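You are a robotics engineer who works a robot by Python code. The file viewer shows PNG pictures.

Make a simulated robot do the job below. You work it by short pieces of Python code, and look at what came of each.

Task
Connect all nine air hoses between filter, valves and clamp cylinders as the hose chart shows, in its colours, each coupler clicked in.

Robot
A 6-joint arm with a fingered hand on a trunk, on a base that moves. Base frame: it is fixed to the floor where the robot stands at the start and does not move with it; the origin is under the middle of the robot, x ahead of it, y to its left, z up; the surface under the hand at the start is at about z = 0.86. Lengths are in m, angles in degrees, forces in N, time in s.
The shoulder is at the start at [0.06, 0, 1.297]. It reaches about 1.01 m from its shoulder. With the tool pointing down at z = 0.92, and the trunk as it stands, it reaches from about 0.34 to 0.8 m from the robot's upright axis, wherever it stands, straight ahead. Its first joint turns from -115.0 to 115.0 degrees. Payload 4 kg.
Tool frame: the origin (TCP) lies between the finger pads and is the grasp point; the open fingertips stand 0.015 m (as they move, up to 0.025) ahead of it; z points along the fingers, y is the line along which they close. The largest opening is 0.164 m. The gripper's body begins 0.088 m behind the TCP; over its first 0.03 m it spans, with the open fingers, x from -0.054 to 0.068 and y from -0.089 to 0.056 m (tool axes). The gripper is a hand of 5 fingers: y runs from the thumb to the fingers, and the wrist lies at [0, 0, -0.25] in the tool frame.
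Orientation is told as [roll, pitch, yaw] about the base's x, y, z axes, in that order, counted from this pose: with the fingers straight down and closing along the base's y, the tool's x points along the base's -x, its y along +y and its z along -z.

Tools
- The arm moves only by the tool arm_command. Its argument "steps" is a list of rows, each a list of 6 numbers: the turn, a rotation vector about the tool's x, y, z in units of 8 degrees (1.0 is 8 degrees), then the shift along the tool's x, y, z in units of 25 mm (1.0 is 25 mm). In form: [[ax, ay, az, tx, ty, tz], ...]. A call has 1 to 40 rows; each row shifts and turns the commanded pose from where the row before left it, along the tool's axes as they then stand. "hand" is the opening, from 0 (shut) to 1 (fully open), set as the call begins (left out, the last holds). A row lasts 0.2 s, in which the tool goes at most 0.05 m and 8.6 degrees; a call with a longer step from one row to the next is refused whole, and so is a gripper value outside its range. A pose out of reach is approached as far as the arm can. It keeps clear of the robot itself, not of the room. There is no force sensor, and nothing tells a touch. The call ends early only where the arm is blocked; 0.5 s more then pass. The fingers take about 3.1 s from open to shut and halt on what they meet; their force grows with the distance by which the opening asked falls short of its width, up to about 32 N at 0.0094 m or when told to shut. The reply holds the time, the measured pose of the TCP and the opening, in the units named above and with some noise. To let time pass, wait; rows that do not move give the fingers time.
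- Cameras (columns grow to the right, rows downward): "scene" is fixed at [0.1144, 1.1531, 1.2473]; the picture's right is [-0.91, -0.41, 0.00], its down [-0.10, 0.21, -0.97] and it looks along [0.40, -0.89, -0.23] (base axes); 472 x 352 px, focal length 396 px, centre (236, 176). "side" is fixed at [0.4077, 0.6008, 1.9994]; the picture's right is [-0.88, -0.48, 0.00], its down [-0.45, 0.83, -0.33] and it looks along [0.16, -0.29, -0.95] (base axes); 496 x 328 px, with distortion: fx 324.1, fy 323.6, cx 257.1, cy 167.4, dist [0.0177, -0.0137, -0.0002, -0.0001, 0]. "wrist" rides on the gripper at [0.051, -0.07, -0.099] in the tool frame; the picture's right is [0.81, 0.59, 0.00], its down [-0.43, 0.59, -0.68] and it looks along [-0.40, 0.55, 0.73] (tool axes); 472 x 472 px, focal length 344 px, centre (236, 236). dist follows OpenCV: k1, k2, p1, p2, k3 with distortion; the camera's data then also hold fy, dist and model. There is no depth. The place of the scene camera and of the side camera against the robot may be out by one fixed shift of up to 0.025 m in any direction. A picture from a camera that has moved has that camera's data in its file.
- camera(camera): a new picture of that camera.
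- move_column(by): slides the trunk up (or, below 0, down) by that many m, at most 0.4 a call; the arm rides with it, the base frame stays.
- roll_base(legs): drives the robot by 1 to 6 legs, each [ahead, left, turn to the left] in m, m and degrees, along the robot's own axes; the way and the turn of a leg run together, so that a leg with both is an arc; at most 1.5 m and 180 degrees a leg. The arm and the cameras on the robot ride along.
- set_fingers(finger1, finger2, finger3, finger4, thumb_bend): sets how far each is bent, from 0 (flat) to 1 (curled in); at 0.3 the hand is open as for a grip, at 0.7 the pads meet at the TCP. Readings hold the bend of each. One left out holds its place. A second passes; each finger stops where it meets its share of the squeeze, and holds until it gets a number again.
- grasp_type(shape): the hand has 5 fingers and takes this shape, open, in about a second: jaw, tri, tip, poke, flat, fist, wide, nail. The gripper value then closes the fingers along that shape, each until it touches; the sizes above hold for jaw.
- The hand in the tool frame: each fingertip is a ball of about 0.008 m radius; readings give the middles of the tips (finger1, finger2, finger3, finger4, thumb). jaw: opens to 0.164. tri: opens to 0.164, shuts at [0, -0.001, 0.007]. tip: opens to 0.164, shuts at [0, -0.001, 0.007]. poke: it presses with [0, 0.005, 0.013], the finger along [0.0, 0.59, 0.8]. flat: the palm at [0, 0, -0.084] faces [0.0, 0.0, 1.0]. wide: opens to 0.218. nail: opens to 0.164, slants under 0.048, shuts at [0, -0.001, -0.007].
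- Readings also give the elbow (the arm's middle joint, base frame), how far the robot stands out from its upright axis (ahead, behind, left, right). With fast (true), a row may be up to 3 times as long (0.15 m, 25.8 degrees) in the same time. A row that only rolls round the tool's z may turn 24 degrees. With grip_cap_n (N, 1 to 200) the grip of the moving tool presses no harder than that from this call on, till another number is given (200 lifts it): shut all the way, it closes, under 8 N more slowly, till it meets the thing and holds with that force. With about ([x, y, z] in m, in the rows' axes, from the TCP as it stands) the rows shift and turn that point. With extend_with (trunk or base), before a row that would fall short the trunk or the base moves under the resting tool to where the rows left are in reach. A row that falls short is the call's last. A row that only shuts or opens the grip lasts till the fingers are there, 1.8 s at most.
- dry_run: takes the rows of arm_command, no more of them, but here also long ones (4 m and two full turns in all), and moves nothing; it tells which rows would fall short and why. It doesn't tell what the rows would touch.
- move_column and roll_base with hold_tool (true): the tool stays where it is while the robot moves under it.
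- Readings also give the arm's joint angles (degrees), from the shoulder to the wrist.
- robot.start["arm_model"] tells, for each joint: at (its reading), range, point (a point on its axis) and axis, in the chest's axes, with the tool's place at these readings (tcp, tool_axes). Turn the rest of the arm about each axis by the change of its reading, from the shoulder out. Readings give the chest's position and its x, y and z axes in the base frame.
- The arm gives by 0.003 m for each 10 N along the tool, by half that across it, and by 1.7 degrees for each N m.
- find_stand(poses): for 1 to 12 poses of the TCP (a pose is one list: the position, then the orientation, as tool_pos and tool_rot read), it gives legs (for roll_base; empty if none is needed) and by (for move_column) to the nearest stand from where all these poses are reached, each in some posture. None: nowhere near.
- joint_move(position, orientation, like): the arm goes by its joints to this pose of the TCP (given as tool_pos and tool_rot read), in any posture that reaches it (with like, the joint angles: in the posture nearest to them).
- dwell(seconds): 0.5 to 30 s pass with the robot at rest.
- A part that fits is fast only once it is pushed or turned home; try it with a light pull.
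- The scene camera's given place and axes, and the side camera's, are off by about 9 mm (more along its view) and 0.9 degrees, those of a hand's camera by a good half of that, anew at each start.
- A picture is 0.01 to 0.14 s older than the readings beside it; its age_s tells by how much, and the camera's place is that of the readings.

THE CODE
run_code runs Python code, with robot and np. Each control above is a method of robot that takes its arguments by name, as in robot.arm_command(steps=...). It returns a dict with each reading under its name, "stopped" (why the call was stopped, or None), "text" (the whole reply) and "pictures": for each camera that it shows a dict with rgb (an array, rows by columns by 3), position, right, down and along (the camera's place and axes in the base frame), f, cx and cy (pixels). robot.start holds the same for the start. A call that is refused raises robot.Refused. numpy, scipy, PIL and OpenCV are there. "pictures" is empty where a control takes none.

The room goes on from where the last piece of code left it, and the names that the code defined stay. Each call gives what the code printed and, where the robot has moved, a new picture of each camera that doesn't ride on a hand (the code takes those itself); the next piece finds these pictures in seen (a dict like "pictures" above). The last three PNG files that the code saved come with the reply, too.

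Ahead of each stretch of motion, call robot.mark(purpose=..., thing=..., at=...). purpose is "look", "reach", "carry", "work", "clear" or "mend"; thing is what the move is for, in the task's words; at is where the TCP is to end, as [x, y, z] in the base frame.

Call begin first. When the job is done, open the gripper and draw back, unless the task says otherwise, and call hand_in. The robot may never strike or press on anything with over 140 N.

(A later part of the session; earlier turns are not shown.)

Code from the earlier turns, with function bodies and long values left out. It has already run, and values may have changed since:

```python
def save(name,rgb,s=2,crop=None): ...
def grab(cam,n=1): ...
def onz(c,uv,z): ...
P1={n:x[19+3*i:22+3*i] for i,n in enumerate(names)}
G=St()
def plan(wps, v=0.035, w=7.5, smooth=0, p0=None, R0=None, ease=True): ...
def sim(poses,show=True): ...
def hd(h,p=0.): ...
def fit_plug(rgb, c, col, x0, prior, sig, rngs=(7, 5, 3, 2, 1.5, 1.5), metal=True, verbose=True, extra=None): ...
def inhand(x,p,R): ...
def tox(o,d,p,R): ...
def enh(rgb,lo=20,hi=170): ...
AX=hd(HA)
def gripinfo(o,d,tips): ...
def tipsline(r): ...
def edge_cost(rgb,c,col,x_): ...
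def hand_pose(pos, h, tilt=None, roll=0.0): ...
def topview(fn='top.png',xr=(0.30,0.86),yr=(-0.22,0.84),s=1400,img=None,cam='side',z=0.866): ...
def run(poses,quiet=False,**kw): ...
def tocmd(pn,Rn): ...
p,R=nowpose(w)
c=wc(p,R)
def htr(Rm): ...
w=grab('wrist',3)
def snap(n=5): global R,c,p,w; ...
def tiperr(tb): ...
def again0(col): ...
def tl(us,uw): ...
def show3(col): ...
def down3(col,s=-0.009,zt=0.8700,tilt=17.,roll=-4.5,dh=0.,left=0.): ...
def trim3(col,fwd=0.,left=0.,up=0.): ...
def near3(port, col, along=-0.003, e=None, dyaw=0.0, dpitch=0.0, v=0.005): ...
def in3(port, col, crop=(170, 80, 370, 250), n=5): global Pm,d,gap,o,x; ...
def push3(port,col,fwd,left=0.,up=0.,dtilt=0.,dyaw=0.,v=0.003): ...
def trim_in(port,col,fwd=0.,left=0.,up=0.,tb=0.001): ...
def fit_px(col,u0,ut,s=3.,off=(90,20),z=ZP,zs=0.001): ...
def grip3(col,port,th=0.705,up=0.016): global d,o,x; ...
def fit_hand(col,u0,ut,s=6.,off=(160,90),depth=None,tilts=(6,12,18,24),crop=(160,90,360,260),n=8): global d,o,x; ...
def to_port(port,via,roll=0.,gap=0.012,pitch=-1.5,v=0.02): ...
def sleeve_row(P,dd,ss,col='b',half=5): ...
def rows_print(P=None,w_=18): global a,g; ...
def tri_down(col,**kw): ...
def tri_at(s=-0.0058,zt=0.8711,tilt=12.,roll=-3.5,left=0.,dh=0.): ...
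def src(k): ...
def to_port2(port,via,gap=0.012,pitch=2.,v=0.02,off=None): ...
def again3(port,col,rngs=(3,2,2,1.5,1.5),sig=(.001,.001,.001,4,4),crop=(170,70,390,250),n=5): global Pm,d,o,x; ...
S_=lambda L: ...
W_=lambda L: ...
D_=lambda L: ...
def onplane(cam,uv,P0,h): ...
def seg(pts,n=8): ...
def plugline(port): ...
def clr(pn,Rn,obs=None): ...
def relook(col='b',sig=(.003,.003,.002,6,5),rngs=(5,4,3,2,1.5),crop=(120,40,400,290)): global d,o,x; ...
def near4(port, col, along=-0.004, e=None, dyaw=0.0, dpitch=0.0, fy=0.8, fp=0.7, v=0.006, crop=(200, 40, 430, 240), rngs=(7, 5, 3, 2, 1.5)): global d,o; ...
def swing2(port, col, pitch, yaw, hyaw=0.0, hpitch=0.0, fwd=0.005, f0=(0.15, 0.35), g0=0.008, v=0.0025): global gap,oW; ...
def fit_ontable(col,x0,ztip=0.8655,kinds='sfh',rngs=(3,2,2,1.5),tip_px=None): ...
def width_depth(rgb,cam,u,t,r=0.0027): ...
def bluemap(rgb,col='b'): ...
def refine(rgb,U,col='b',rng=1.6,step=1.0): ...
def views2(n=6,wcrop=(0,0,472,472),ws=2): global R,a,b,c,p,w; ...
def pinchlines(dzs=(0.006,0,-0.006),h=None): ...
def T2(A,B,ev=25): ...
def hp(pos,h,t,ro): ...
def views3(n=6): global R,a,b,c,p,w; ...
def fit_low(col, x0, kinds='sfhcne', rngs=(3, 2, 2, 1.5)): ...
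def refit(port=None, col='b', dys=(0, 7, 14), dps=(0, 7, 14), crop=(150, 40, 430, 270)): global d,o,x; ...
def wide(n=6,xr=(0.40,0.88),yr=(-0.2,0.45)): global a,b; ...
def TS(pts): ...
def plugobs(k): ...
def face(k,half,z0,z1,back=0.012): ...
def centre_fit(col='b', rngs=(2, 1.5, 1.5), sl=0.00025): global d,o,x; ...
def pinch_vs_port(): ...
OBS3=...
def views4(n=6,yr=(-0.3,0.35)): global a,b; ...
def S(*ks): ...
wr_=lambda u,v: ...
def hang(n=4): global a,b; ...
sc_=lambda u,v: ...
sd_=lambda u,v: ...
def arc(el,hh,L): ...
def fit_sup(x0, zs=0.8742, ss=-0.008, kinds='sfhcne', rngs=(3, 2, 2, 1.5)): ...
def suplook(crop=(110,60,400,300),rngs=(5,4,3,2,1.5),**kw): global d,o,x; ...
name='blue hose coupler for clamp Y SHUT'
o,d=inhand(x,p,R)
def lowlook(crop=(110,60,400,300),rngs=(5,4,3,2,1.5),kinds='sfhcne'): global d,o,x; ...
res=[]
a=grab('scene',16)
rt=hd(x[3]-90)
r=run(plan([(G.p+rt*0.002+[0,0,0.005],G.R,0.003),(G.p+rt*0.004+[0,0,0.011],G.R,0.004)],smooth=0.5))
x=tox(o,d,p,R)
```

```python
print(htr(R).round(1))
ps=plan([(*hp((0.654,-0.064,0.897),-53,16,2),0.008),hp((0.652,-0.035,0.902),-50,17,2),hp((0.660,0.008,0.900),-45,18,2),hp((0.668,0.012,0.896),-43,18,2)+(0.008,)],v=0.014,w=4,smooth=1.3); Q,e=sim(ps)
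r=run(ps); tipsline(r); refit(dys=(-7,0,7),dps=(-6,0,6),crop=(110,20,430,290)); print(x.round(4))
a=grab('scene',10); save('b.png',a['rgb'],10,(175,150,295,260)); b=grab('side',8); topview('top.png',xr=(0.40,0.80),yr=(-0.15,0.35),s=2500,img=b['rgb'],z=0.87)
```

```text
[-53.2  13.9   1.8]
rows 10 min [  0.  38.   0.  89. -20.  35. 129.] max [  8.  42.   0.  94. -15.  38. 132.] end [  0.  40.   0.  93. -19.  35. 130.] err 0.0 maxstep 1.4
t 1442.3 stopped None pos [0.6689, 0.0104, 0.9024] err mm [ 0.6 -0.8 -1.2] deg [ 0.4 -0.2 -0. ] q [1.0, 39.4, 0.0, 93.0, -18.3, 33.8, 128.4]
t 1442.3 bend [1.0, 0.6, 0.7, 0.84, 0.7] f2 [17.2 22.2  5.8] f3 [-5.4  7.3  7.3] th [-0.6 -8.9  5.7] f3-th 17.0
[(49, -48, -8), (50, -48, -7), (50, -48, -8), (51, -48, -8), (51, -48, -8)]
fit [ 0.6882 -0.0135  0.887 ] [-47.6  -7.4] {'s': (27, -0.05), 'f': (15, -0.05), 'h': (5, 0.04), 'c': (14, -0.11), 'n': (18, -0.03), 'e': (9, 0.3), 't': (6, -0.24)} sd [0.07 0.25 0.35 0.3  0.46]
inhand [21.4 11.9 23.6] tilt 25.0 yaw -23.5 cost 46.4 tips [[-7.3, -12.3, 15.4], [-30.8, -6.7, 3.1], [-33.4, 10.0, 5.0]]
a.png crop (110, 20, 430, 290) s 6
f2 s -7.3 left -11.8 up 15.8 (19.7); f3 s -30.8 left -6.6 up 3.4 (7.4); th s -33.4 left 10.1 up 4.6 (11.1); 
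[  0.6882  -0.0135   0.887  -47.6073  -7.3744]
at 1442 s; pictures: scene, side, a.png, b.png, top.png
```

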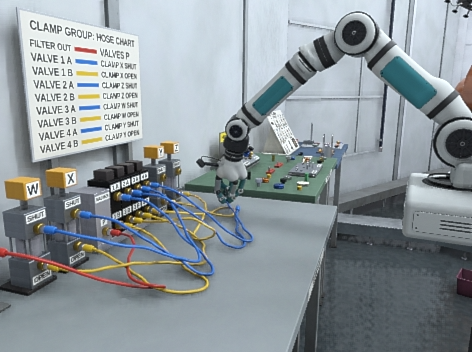

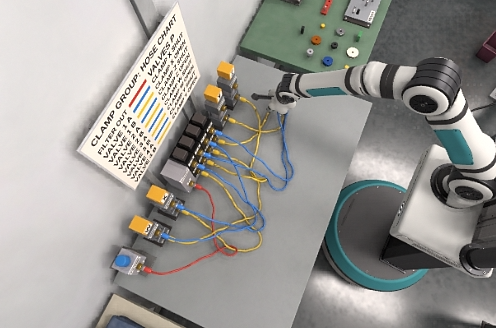

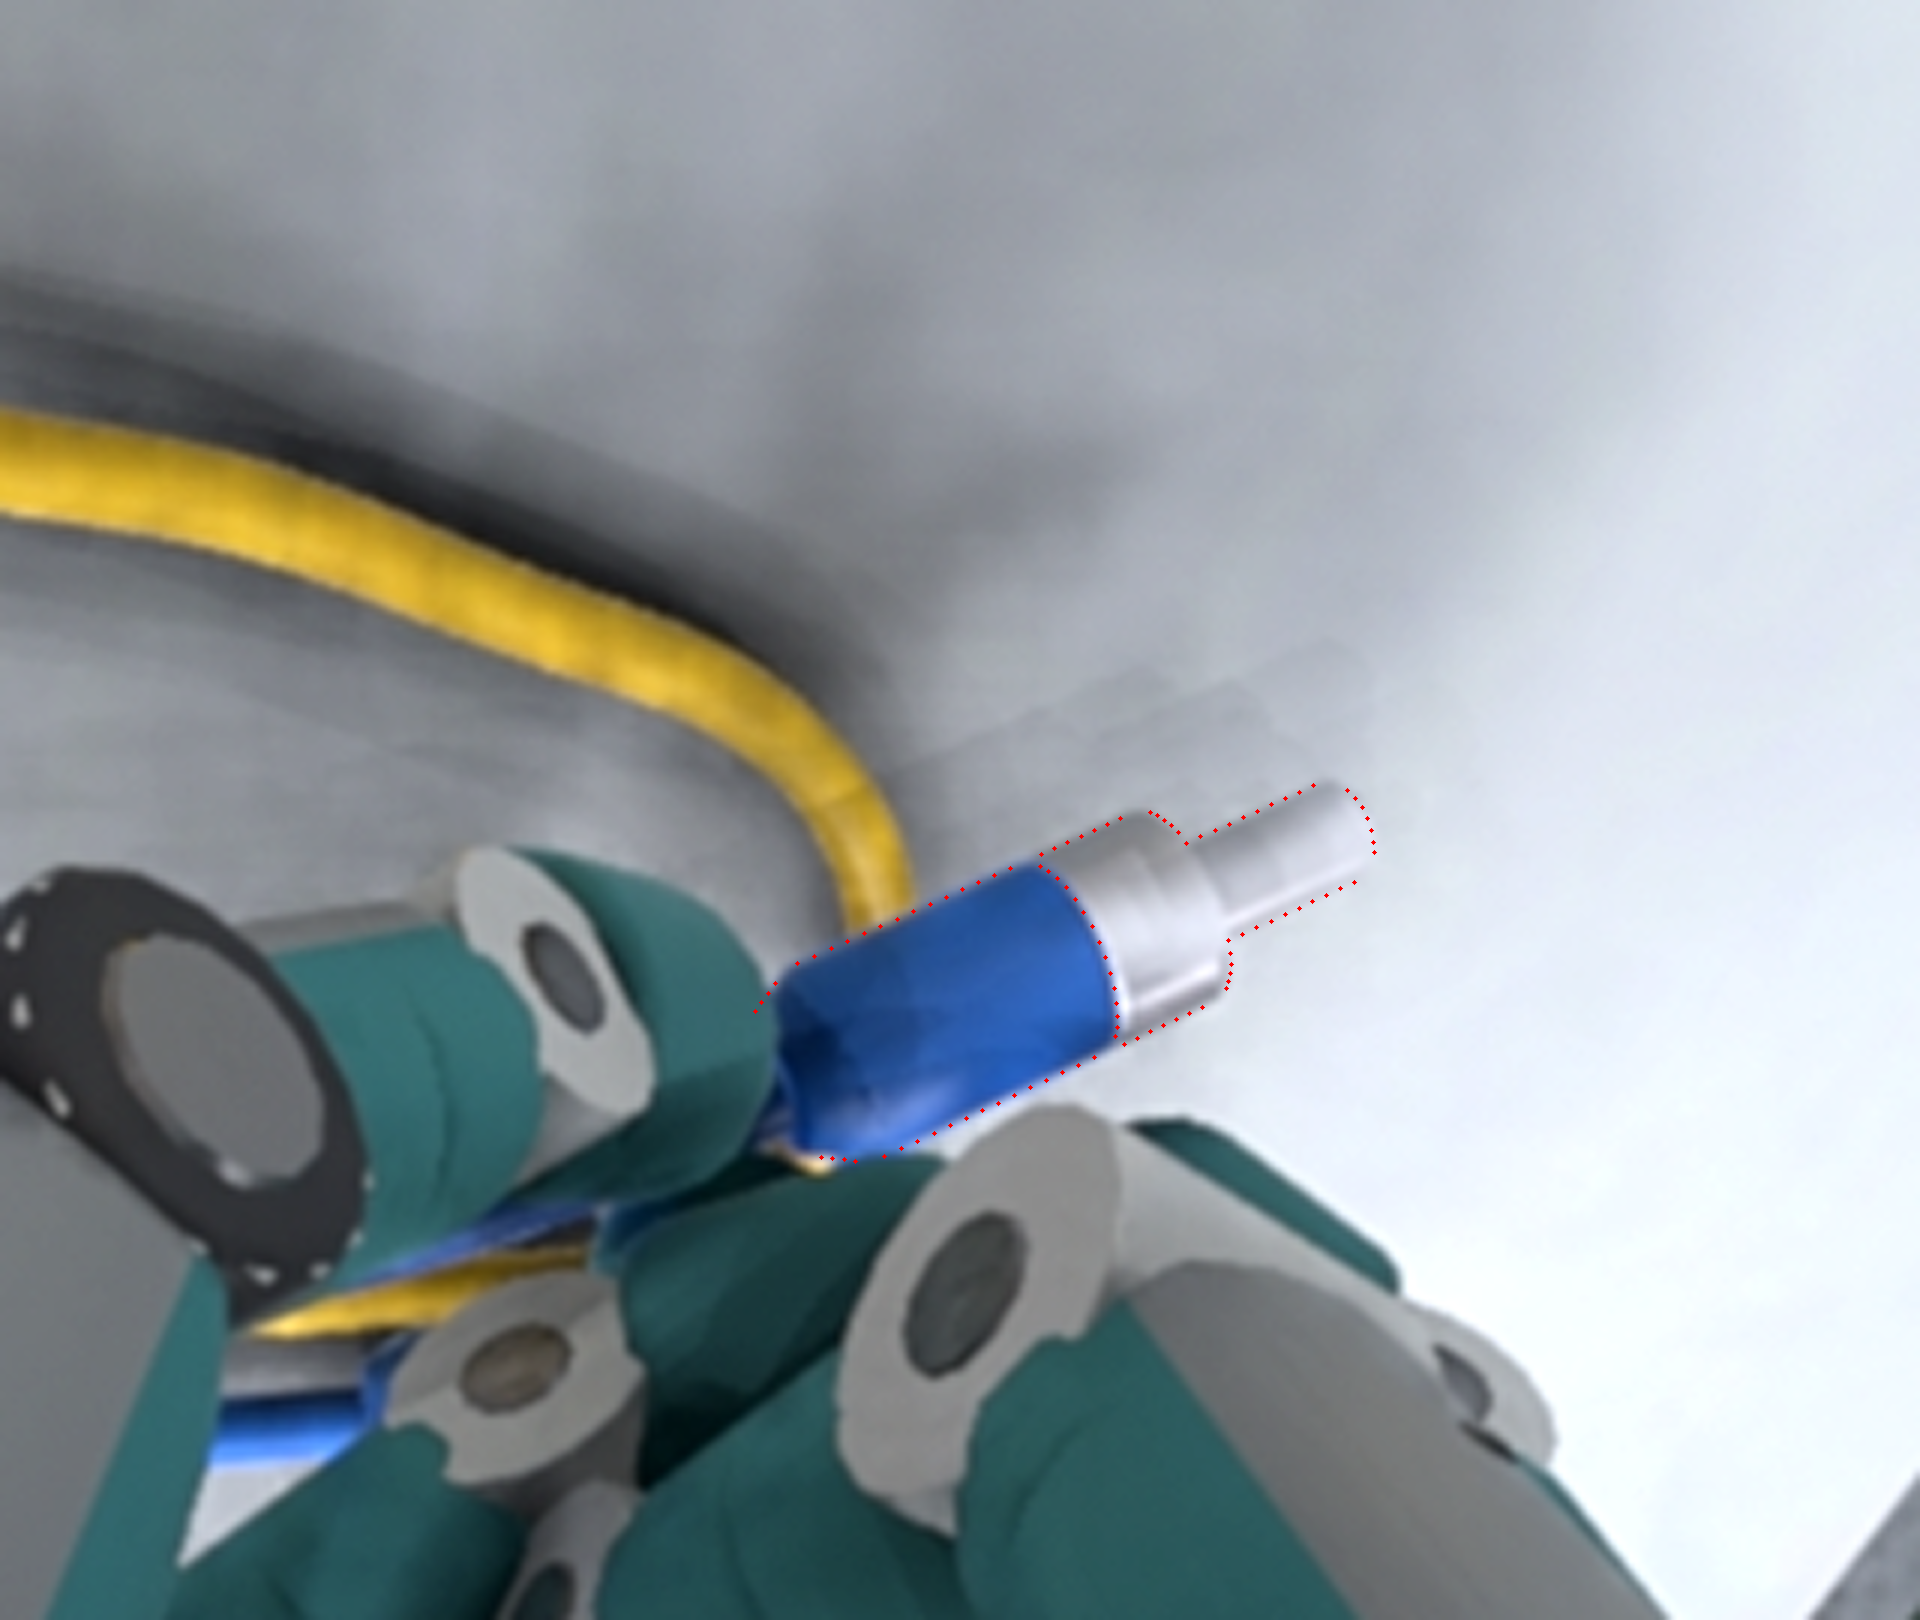

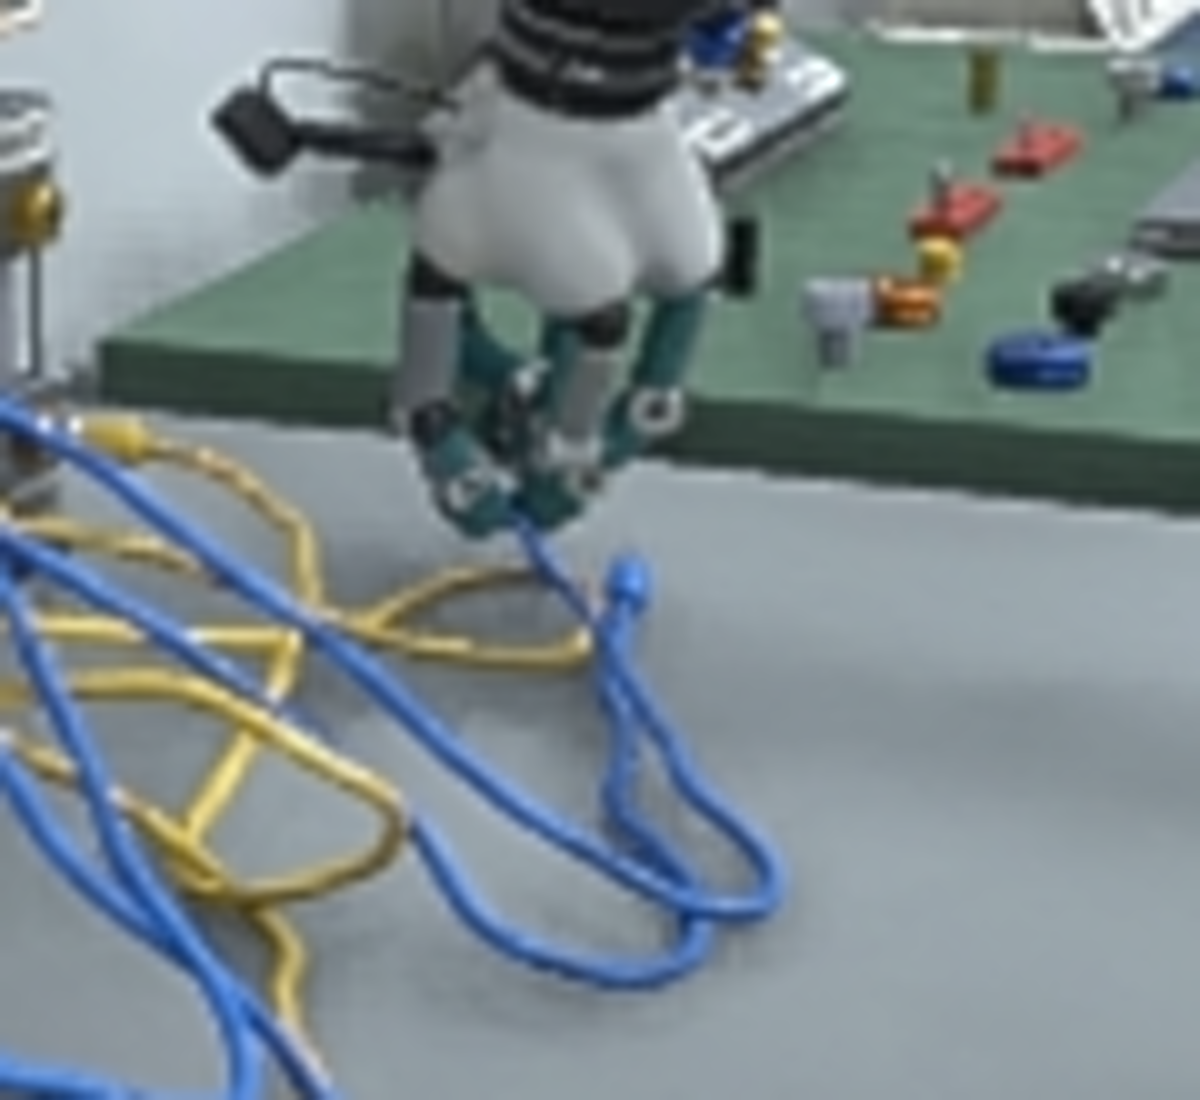

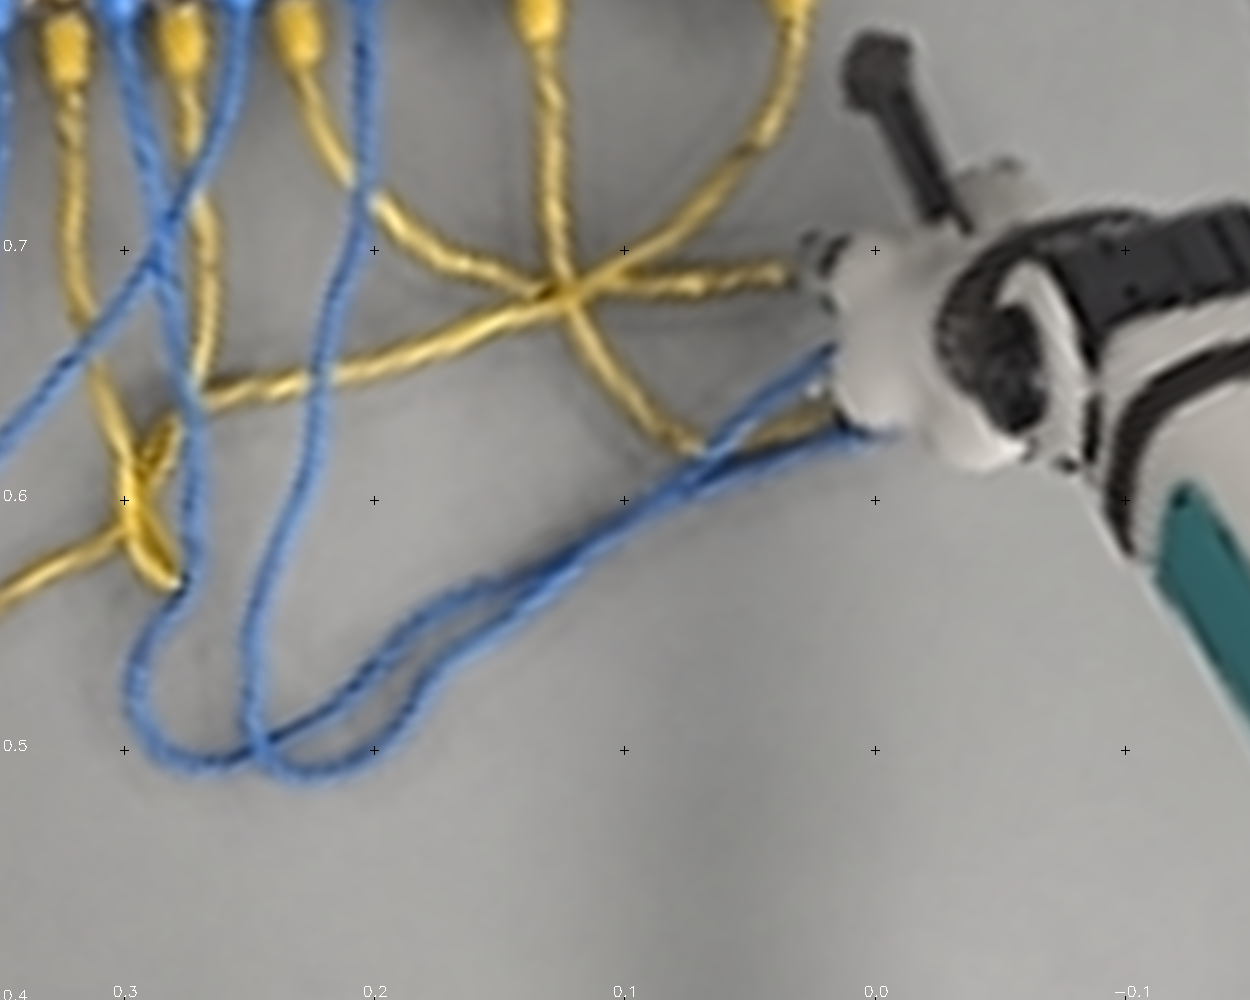

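```python
Yp=np.array([onz(c,np.array(u)/6+[110,20],0.8647) for u in ((400,565),(600,645),(760,720),(850,810),(878,900),(815,1160),(500,1280),(300,1320))])
dd=hd(x[3]); lf=hd(x[3]+90); print(Yp.round(4)[:,:2].tolist()); print((np.stack([(Yp-x[:3])@dd,(Yp-x[:3])@lf],1)*1e3).round(1).tolist()); print((np.array(G.last['fingertips'])@R.T+p)[[2,4]].round(4))
```

```text
[[0.6907, 0.0347], [0.6912, 0.0196], [0.691, 0.006], [0.6875, -0.0041], [0.6818, -0.0099], [0.659, -0.0164], [0.6396, 0.0048], [0.631, 0.0193]]
[[-34.0, 34.3], [-22.4, 24.5], [-12.5, 15.2], [-7.5, 5.8], [-6.9, -2.3], [-17.6, -23.5], [-46.3, -23.5], [-62.8, -20.1]]
[[0.6629 0.0042 0.8941]
 [0.6737 0.0172 0.8962]]
at 1442 s; pictures: none, as the robot has not moved
```

```python
r=run(plan([(G.p+dd*0.002+lf*0.002+[0,0,-0.0145],G.R,0.004)],smooth=0.5),grip_cap_n=200); tipsline(r)
robot.mark(purpose='reach',thing=name,at=[float(v) for v in G.p-[0,0,0.008]])
r=robot.set_fingers(finger3=0.662,thumb_bend=0.662); G.last=r; tipsline(r)
snap(); x=tox(o,d,p,R); x[4]=-4; x[2]=0.8742
res=[]
for dy in (0,-7,7):
    x0=x.copy(); x0[3]+=dy; y=fit_sup(x0,zs=0.8745,rngs=(8,6,4,3,2,1.5)); res.append((edge_cost(w['rgb'],c,'b',y),y))
res.sort(key=lambda a_:a_[0]); x=res[0][1]; suplook(rngs=(2,1.5),zs=0.8745); y=fit_plug(w['rgb'],c,'b',x,x,np.array([.003,.003,.003,6,6]),rngs=(2,1.5))
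```

```text
t 1443.7 stopped None pos [0.6716, 0.0104, 0.8878] err mm [ 0.5 -0.6 -1.3] deg [ 0.5 -0.2 -0. ] q [1.0, 41.1, 0.0, 92.3, -18.7, 32.8, 129.0]
t 1443.7 bend [1.0, 0.6, 0.69, 0.84, 0.7] f2 [17.2 22.2  5.8] f3 [-5.4  7.3  7.3] th [-0.2 -9.3  6.9] f3-th 17.4
t 1444.9 bend [1.0, 0.6, 0.66, 0.84, 0.66] f2 [17.2 22.2  5.8] f3 [-9.3 13.3  6.7] th [ -0.5 -14.7   5.6] f3-th 29.4
[  0.6905  -0.0115   0.8734 -52.988   -7.6546] pinch [0.6713 0.0111 0.8803] [0.8794 0.8817] off [ 0.4 -0.9 -1.2]
f2 s -4.5 left -13.2 up 15.2 (20.1); f3 s -29.0 left -17.4 up 2.5 (17.5); th s -35.0 left 11.4 up 3.4 (11.9); 
a.png crop (110, 60, 400, 300) s 4
fit [ 0.6905 -0.0117  0.8733] [-52.3  -6.5] {'s': (28, -0.1), 'f': (15, -0.08), 'h': (8, -0.08), 'c': (12, 0.05), 'n': (17, 0.43), 'e': (10, 0.17), 't': (4, 0.02)} sd [0.08 0.22 0.33 0.36 0.58]
at 1445 s; pictures: scene, side, a.png
```

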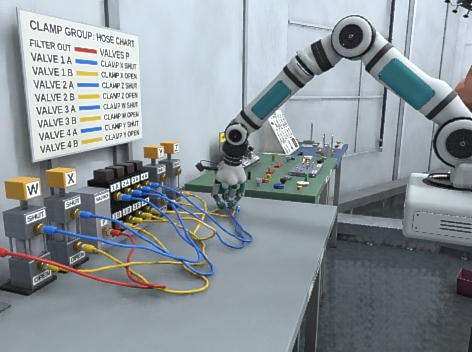

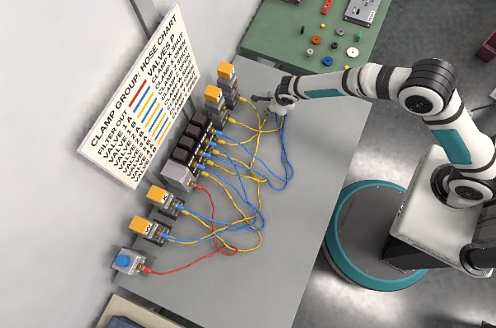

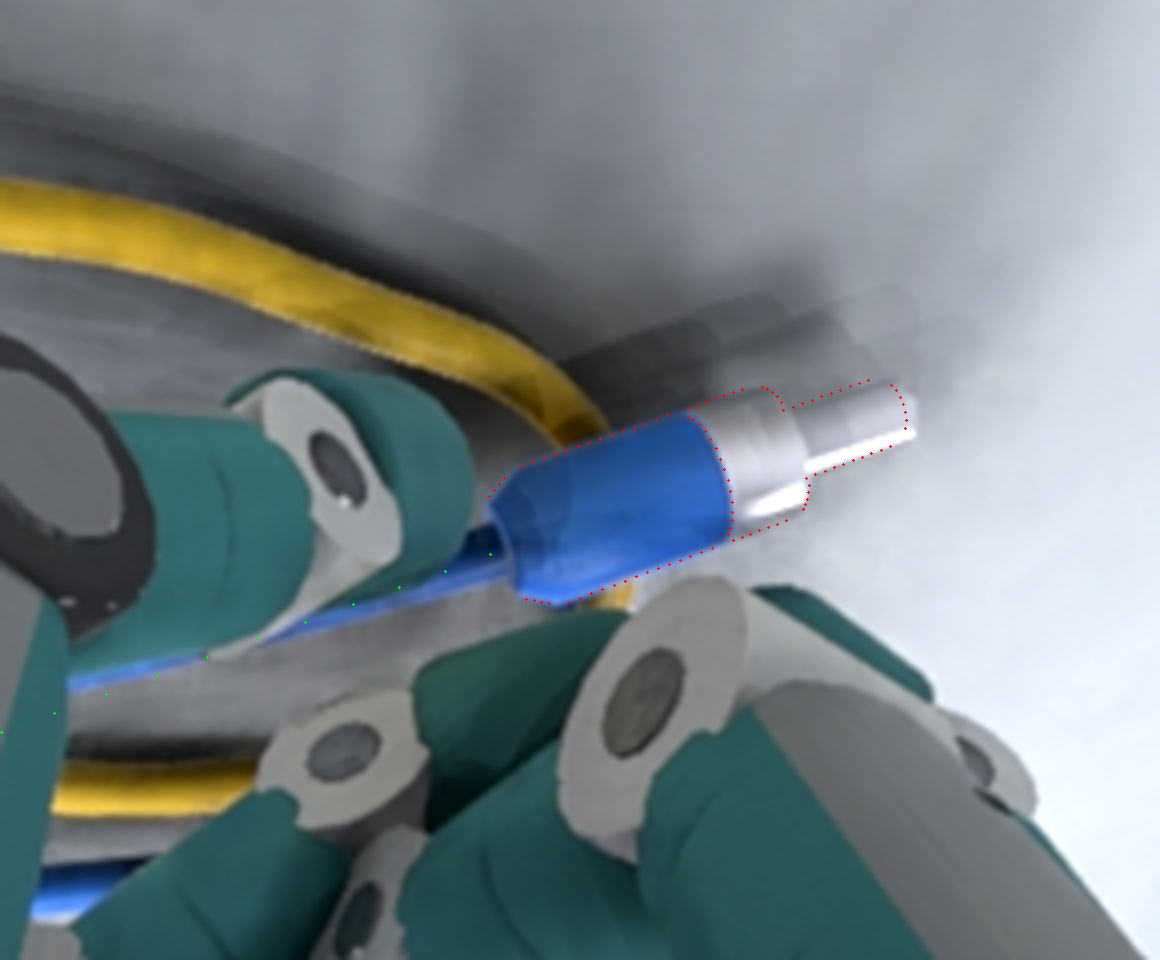

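```python
x=y.copy(); x[2]=0.8737; x[4]=-5.5; Nk=x[:3]-0.0312*hd(*x[3:]); print(Nk.round(4))
M=Nk-[0,0,0.002]
pg,Rg=tocmd(*hand_pose(M,x[3]+3,22,2))
r=run(plan([(pg,Rg,0.003)],w=3,smooth=0.6)); tipsline(r); suplook(zs=0.8745); y=fit_plug(w['rgb'],c,'b',x,x,np.array([.003,.003,.003,6,6]),rngs=(2,1.5))
```

```text
[0.6715 0.0129 0.8767]
t 1446.1 stopped None pos [0.6713, 0.0128, 0.8812] err mm [ 0.4 -0.5 -2.3] deg [ 0.4 -0.3 -0.1] q [-1.4, 41.9, 0.0, 93.1, -30.0, 32.9, 147.1]
t 1446.1 bend [1.0, 0.6, 0.66, 0.84, 0.66] f2 [17.2 22.2  5.8] f3 [-9.3 13.3  6.7] th [  0.2 -16.1   6.2] f3-th 30.9
[  0.6913  -0.0114   0.8738 -51.4371  -4.7238] pinch [0.6717 0.0134 0.8739] [0.873  0.8745] off [ 0.6 -0.3 -2. ]
f2 s -8.0 left -15.0 up 10.3 (18.3); f3 s -32.6 left -15.7 up -3.0 (16.0); th s -34.0 left 15.2 up -2.6 (15.4); 
a.png crop (110, 60, 400, 300) s 4
fit [ 0.6913 -0.0115  0.8738] [-50.8  -4. ] {'s': (27, -0.17), 'f': (15, -0.04), 'h': (4, 0.01), 'c': (13, 0.1), 'n': (14, 0.57), 'e': (7, 0.06), 't': (6, -0.05)} sd [0.08 0.27 0.36 0.27 0.4 ]
at 1446 s; pictures: scene, side, a.png
```

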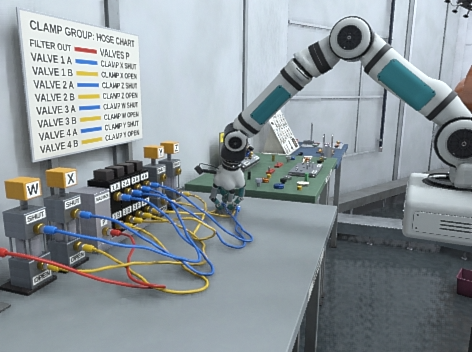

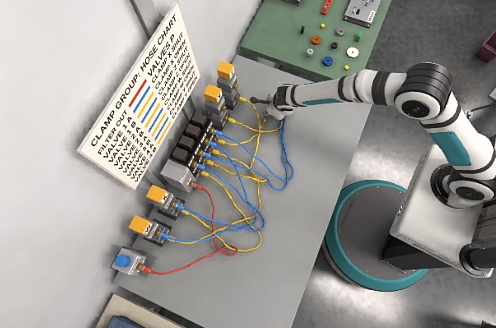

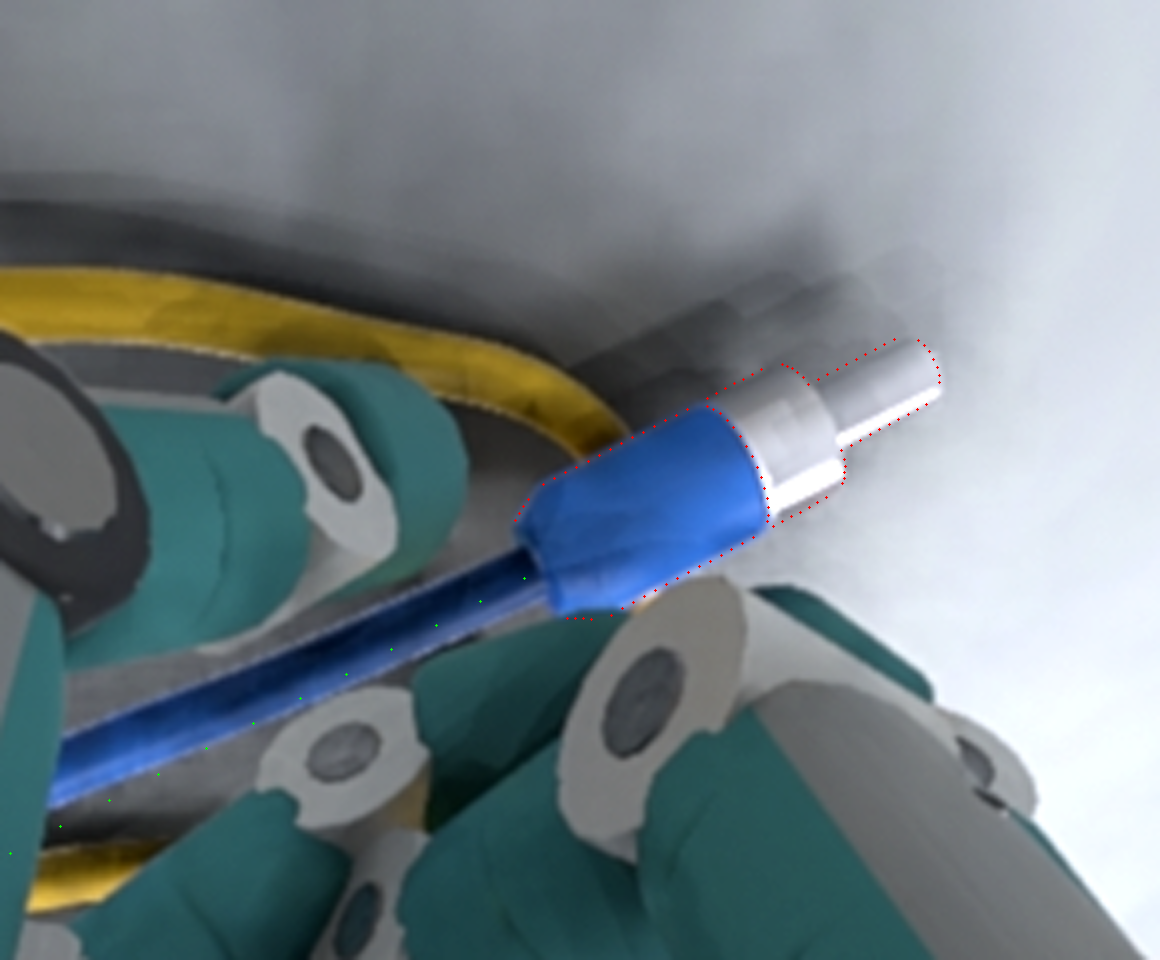

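```python
r=run(plan([(G.p+hd(x[3])*0.0016+[0,0,0.0002],G.R,0.002)]),quiet=True)
r=robot.set_fingers(finger3=0.718,thumb_bend=0.707); G.last=r; tipsline(r)
snap(); x=fit_sup(x,zs=0.8745,rngs=(4,3,2,1.5)); o,d=inhand(x,p,R); print(x.round(4)); gripinfo(o,d,G.last['fingertips'])
robot.mark(purpose='carry',thing=name,at=[float(v) for v in P1['YS']-AX*0.04])
r=run(plan([(G.p+[0,0,0.018],G.R,0.005)],smooth=0.5)); tipsline(r)
snap(); x=tox(o,d,p,R); relook(rngs=(7,5,4,3,2,1.5),crop=(110,60,400,300)); y=centre_fit()
```

```text
t 1447.4 bend [1.0, 0.6, 0.68, 0.84, 0.7] f2 [17.2 22.2  5.8] f3 [-5.6  8.8  7.6] th [  0.4 -10.6   6.6] f3-th 20.3
[  0.691   -0.0125   0.8736 -49.3567  -6.4944]
f2 s -8.3 left -14.1 up 11.0 (17.9); f3 s -30.1 left -8.4 up -2.9 (8.9); th s -30.9 left 11.9 up -2.2 (12.1); 
t 1448.9 stopped None pos [0.6716, 0.0102, 0.9014] err mm [-0.3 -1.8 -0.3] deg [ 0.4 -0.3 -0. ] q [-1.3, 40.1, 0.0, 93.0, -28.5, 34.6, 145.1]
t 1448.9 bend [1.0, 0.6, 0.68, 0.84, 0.7] f2 [17.2 22.2  5.8] f3 [-5.6  8.8  7.6] th [  0.1 -10.    8.2] f3-th 19.7
fit [ 0.6896 -0.0142  0.8904] [-52.   -4.7] {'s': (26, -0.0), 'f': (15, -0.07), 'h': (4, -0.14), 'c': (14, 0.1), 'n': (20, -0.05), 'e': (10, 0.29), 't': (4, -0.48)} sd [0.09 0.29 0.38 0.31 0.46]
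[[-8.0, -12.9, 12.8], [-30.5, -7.9, -0.3], [-31.5, 11.7, -0.4]] [-0.1 -0.4 -0.7]
f2 s -8.0 left -12.5 up 13.2 (18.2); f3 s -30.5 left -7.9 up -0.1 (7.9); th s -31.5 left 11.7 up -0.8 (11.7); 
a.png crop (110, 60, 400, 300) s 4
centred [  0.6897  -0.0134   0.8913 -53.3456  -6.6787] f2 s -7.4 left -13.3 up 12.1 (18.0); f3 s -29.6 left -9.2 up -1.9 (9.4); th s -31.1 left 10.4 up -2.6 (10.7);
at 1449 s; pictures: scene, side, a.png
```

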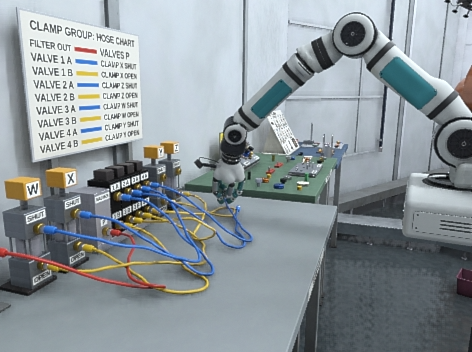

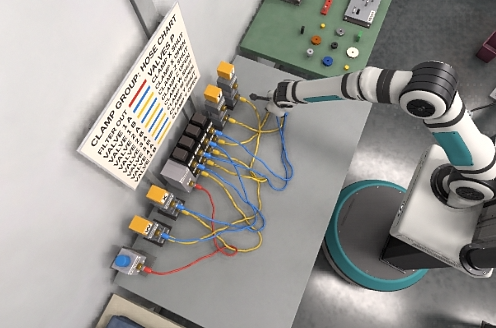

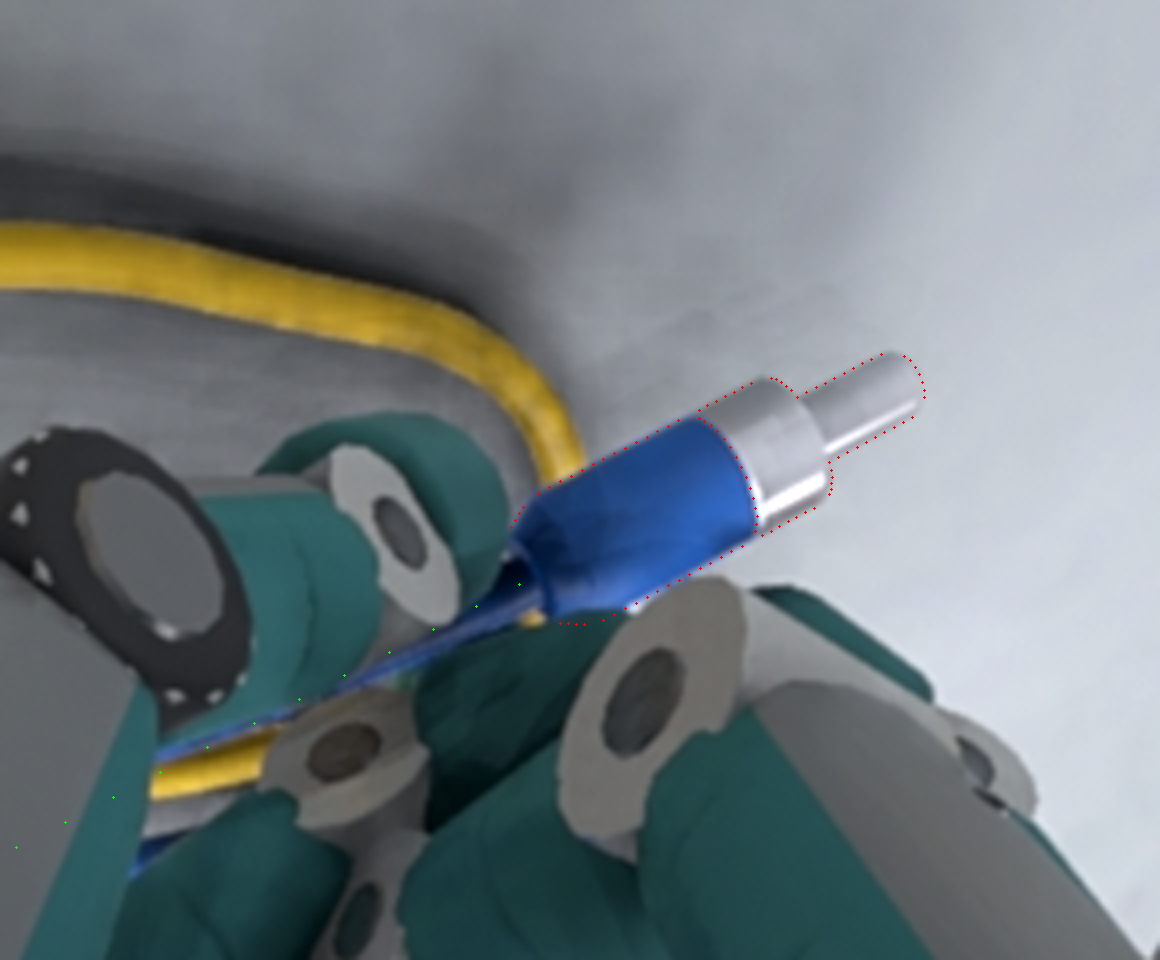

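```python
H4A=np.array([P1['A4']-AX*s_+[0,0,-2.2*max(0,s_-0.04)**2] for s_ in np.arange(0.03,0.2,0.005)])
OBS6={'4Aplug':plugobs('A4'),'4Ahose':(H4A,0.0027),'face':face('A4',0.03,0.95,1.03),'Yface':face('YS',0.025,0.87,1.11),'Zface':face('ZS',0.025,0.87,1.11),'ZSs':(np.array([P1['ZS']+AX*0.005]),0.011),'YC':OBS3['YC']}
for h_,t_,ro in ((5,22,2),(14,20,2)):
    for back in (0.074,0.036): print(h_,back,clr(*hp(P1['YS']-AX*back-[0,0,0.003],h_,t_,ro),OBS6))
end=P1['YS']-AX*0.074+[0,0.0,-0.003]-np.array([-0.0005,-0.0012,0.0])
ps=plan([(*hp((0.672,0.016,0.915),-45,22,2),0.012),hp((0.680,0.045,0.955),-32,22,2),hp((0.700,0.105,0.982),-8,21,2),hp(end-AX*0.01,10,20,2)+(0.016,),hp(end,12,20,2)+(0.009,)],v=0.022,w=5,smooth=1.5); Q,e=sim(ps)
print([min(clr(*a_,OBS6).items(),key=lambda kv:kv[1][0])[1][0] for a_ in ps])
r=run(ps); tipsline(r); refit('YS',dys=(-14,-7,0,7),dps=(0,8,16)); y=centre_fit(); tiperr(0); wide()
```

```text
5 0.074 {'4Aplug': (68, 'th'), '4Ahose': (49, 'th'), 'face': (70, 'f1'), 'Yface': (47, 'f2'), 'Zface': (56, 'f2'), 'ZSs': (71, 'f2'), 'YC': (84, 'f3')}
5 0.036 {'4Aplug': (47, 'th'), '4Ahose': (46, 'th'), 'face': (42, 'f1'), 'Yface': (10, 'f2'), 'Zface': (29, 'f2'), 'ZSs': (56, 'f2'), 'YC': (92, 'f3')}
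14 0.074 {'4Aplug': (73, 'th'), '4Ahose': (53, 'th'), 'face': (70, 'f1'), 'Yface': (38, 'f2'), 'Zface': (53, 'f2'), 'ZSs': (72, 'f2'), 'YC': (84, 'f3')}
14 0.036 {'4Aplug': (52, 'th'), '4Ahose': (50, 'th'), 'face': (41, 'f1'), 'Yface': (2, 'f2'), 'Zface': (32, 'f2'), 'ZSs': (58, 'f3'), 'YC': (92, 'f3')}
rows 16 min [ -5.  33.   0.  79. -29.  34.  62.] max [ -2.  40.   0.  94.   6.  42. 144.] end [-5. 40.  0. 79.  6. 42. 62.] err 0.0 maxstep 6.7
[26, 32, 36, 42, 47, 51, 54, 60, 64, 68, 70, 66, 58, 51, 42, 39]
t 1452.4 stopped None pos [0.7333, 0.1431, 0.9896] err mm [-0.1 -1.6  0.1] deg [ 0.1 -0.2  0.1] q [-4.7, 39.0, 0.0, 79.8, 7.0, 41.3, 60.6]
t 1452.4 bend [1.0, 0.6, 0.68, 0.84, 0.7] f2 [17.2 22.2  5.8] f3 [-5.6  8.8  7.6] th [  0.1 -10.    8.2] f3-th 19.7
[(59, 7, 10), (60, 7, 10), (61, 7, 10), (61, 7, 10), (61, 7, 10)]
fit [0.765  0.1447 0.9848] [7.4 9.5] {'s': (15, 0.04), 'f': (15, 0.11), 'h': (4, 0.2), 'c': (13, -0.76), 'n': (20, -0.58), 'e': (10, -0.1), 't': (7, 0.25)} sd [0.23 0.21 0.38 0.27 0.5 ]
inhand [24.5 13.9 15. ] tilt 10.6 yaw -22.4 cost 58.9 tips [[-5.2, -11.0, 7.7], [-30.6, -6.9, 1.3], [-32.4, 12.7, 1.7]]
sock [0.8058 0.1505 0.9847] d [ 0.2 -0.  -0.1] {'o': (12, 0.16), 'r': (13, 0.28), 'd': (24, 0.07)} sd [0.12 0.08 0.12]
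tip-sock along,left,up mm [-17.6  -1.    4. ] yaw 1.9 pitch 9.5
vs map [-0.2 -0.4 -0.1]
a.png crop (150, 40, 430, 270) s 6
f2 s -5.2 left -10.6 up 8.2 (13.4); f3 s -30.6 left -6.8 up 1.7 (7.0); th s -32.4 left 12.8 up 1.0 (12.8); 
centred [0.7633 0.1462 0.9875 5.9652 7.009 ] f2 s -4.1 left -12.6 up 5.2 (13.6); f3 s -29.3 left -9.5 up -2.3 (9.7); th s -31.6 left 10.1 up -3.0 (10.5); 
tip err with tb [-17.1  -1.    4.1]
at 1452 s; pictures: scene, side, a.png, b.png, top.png
```

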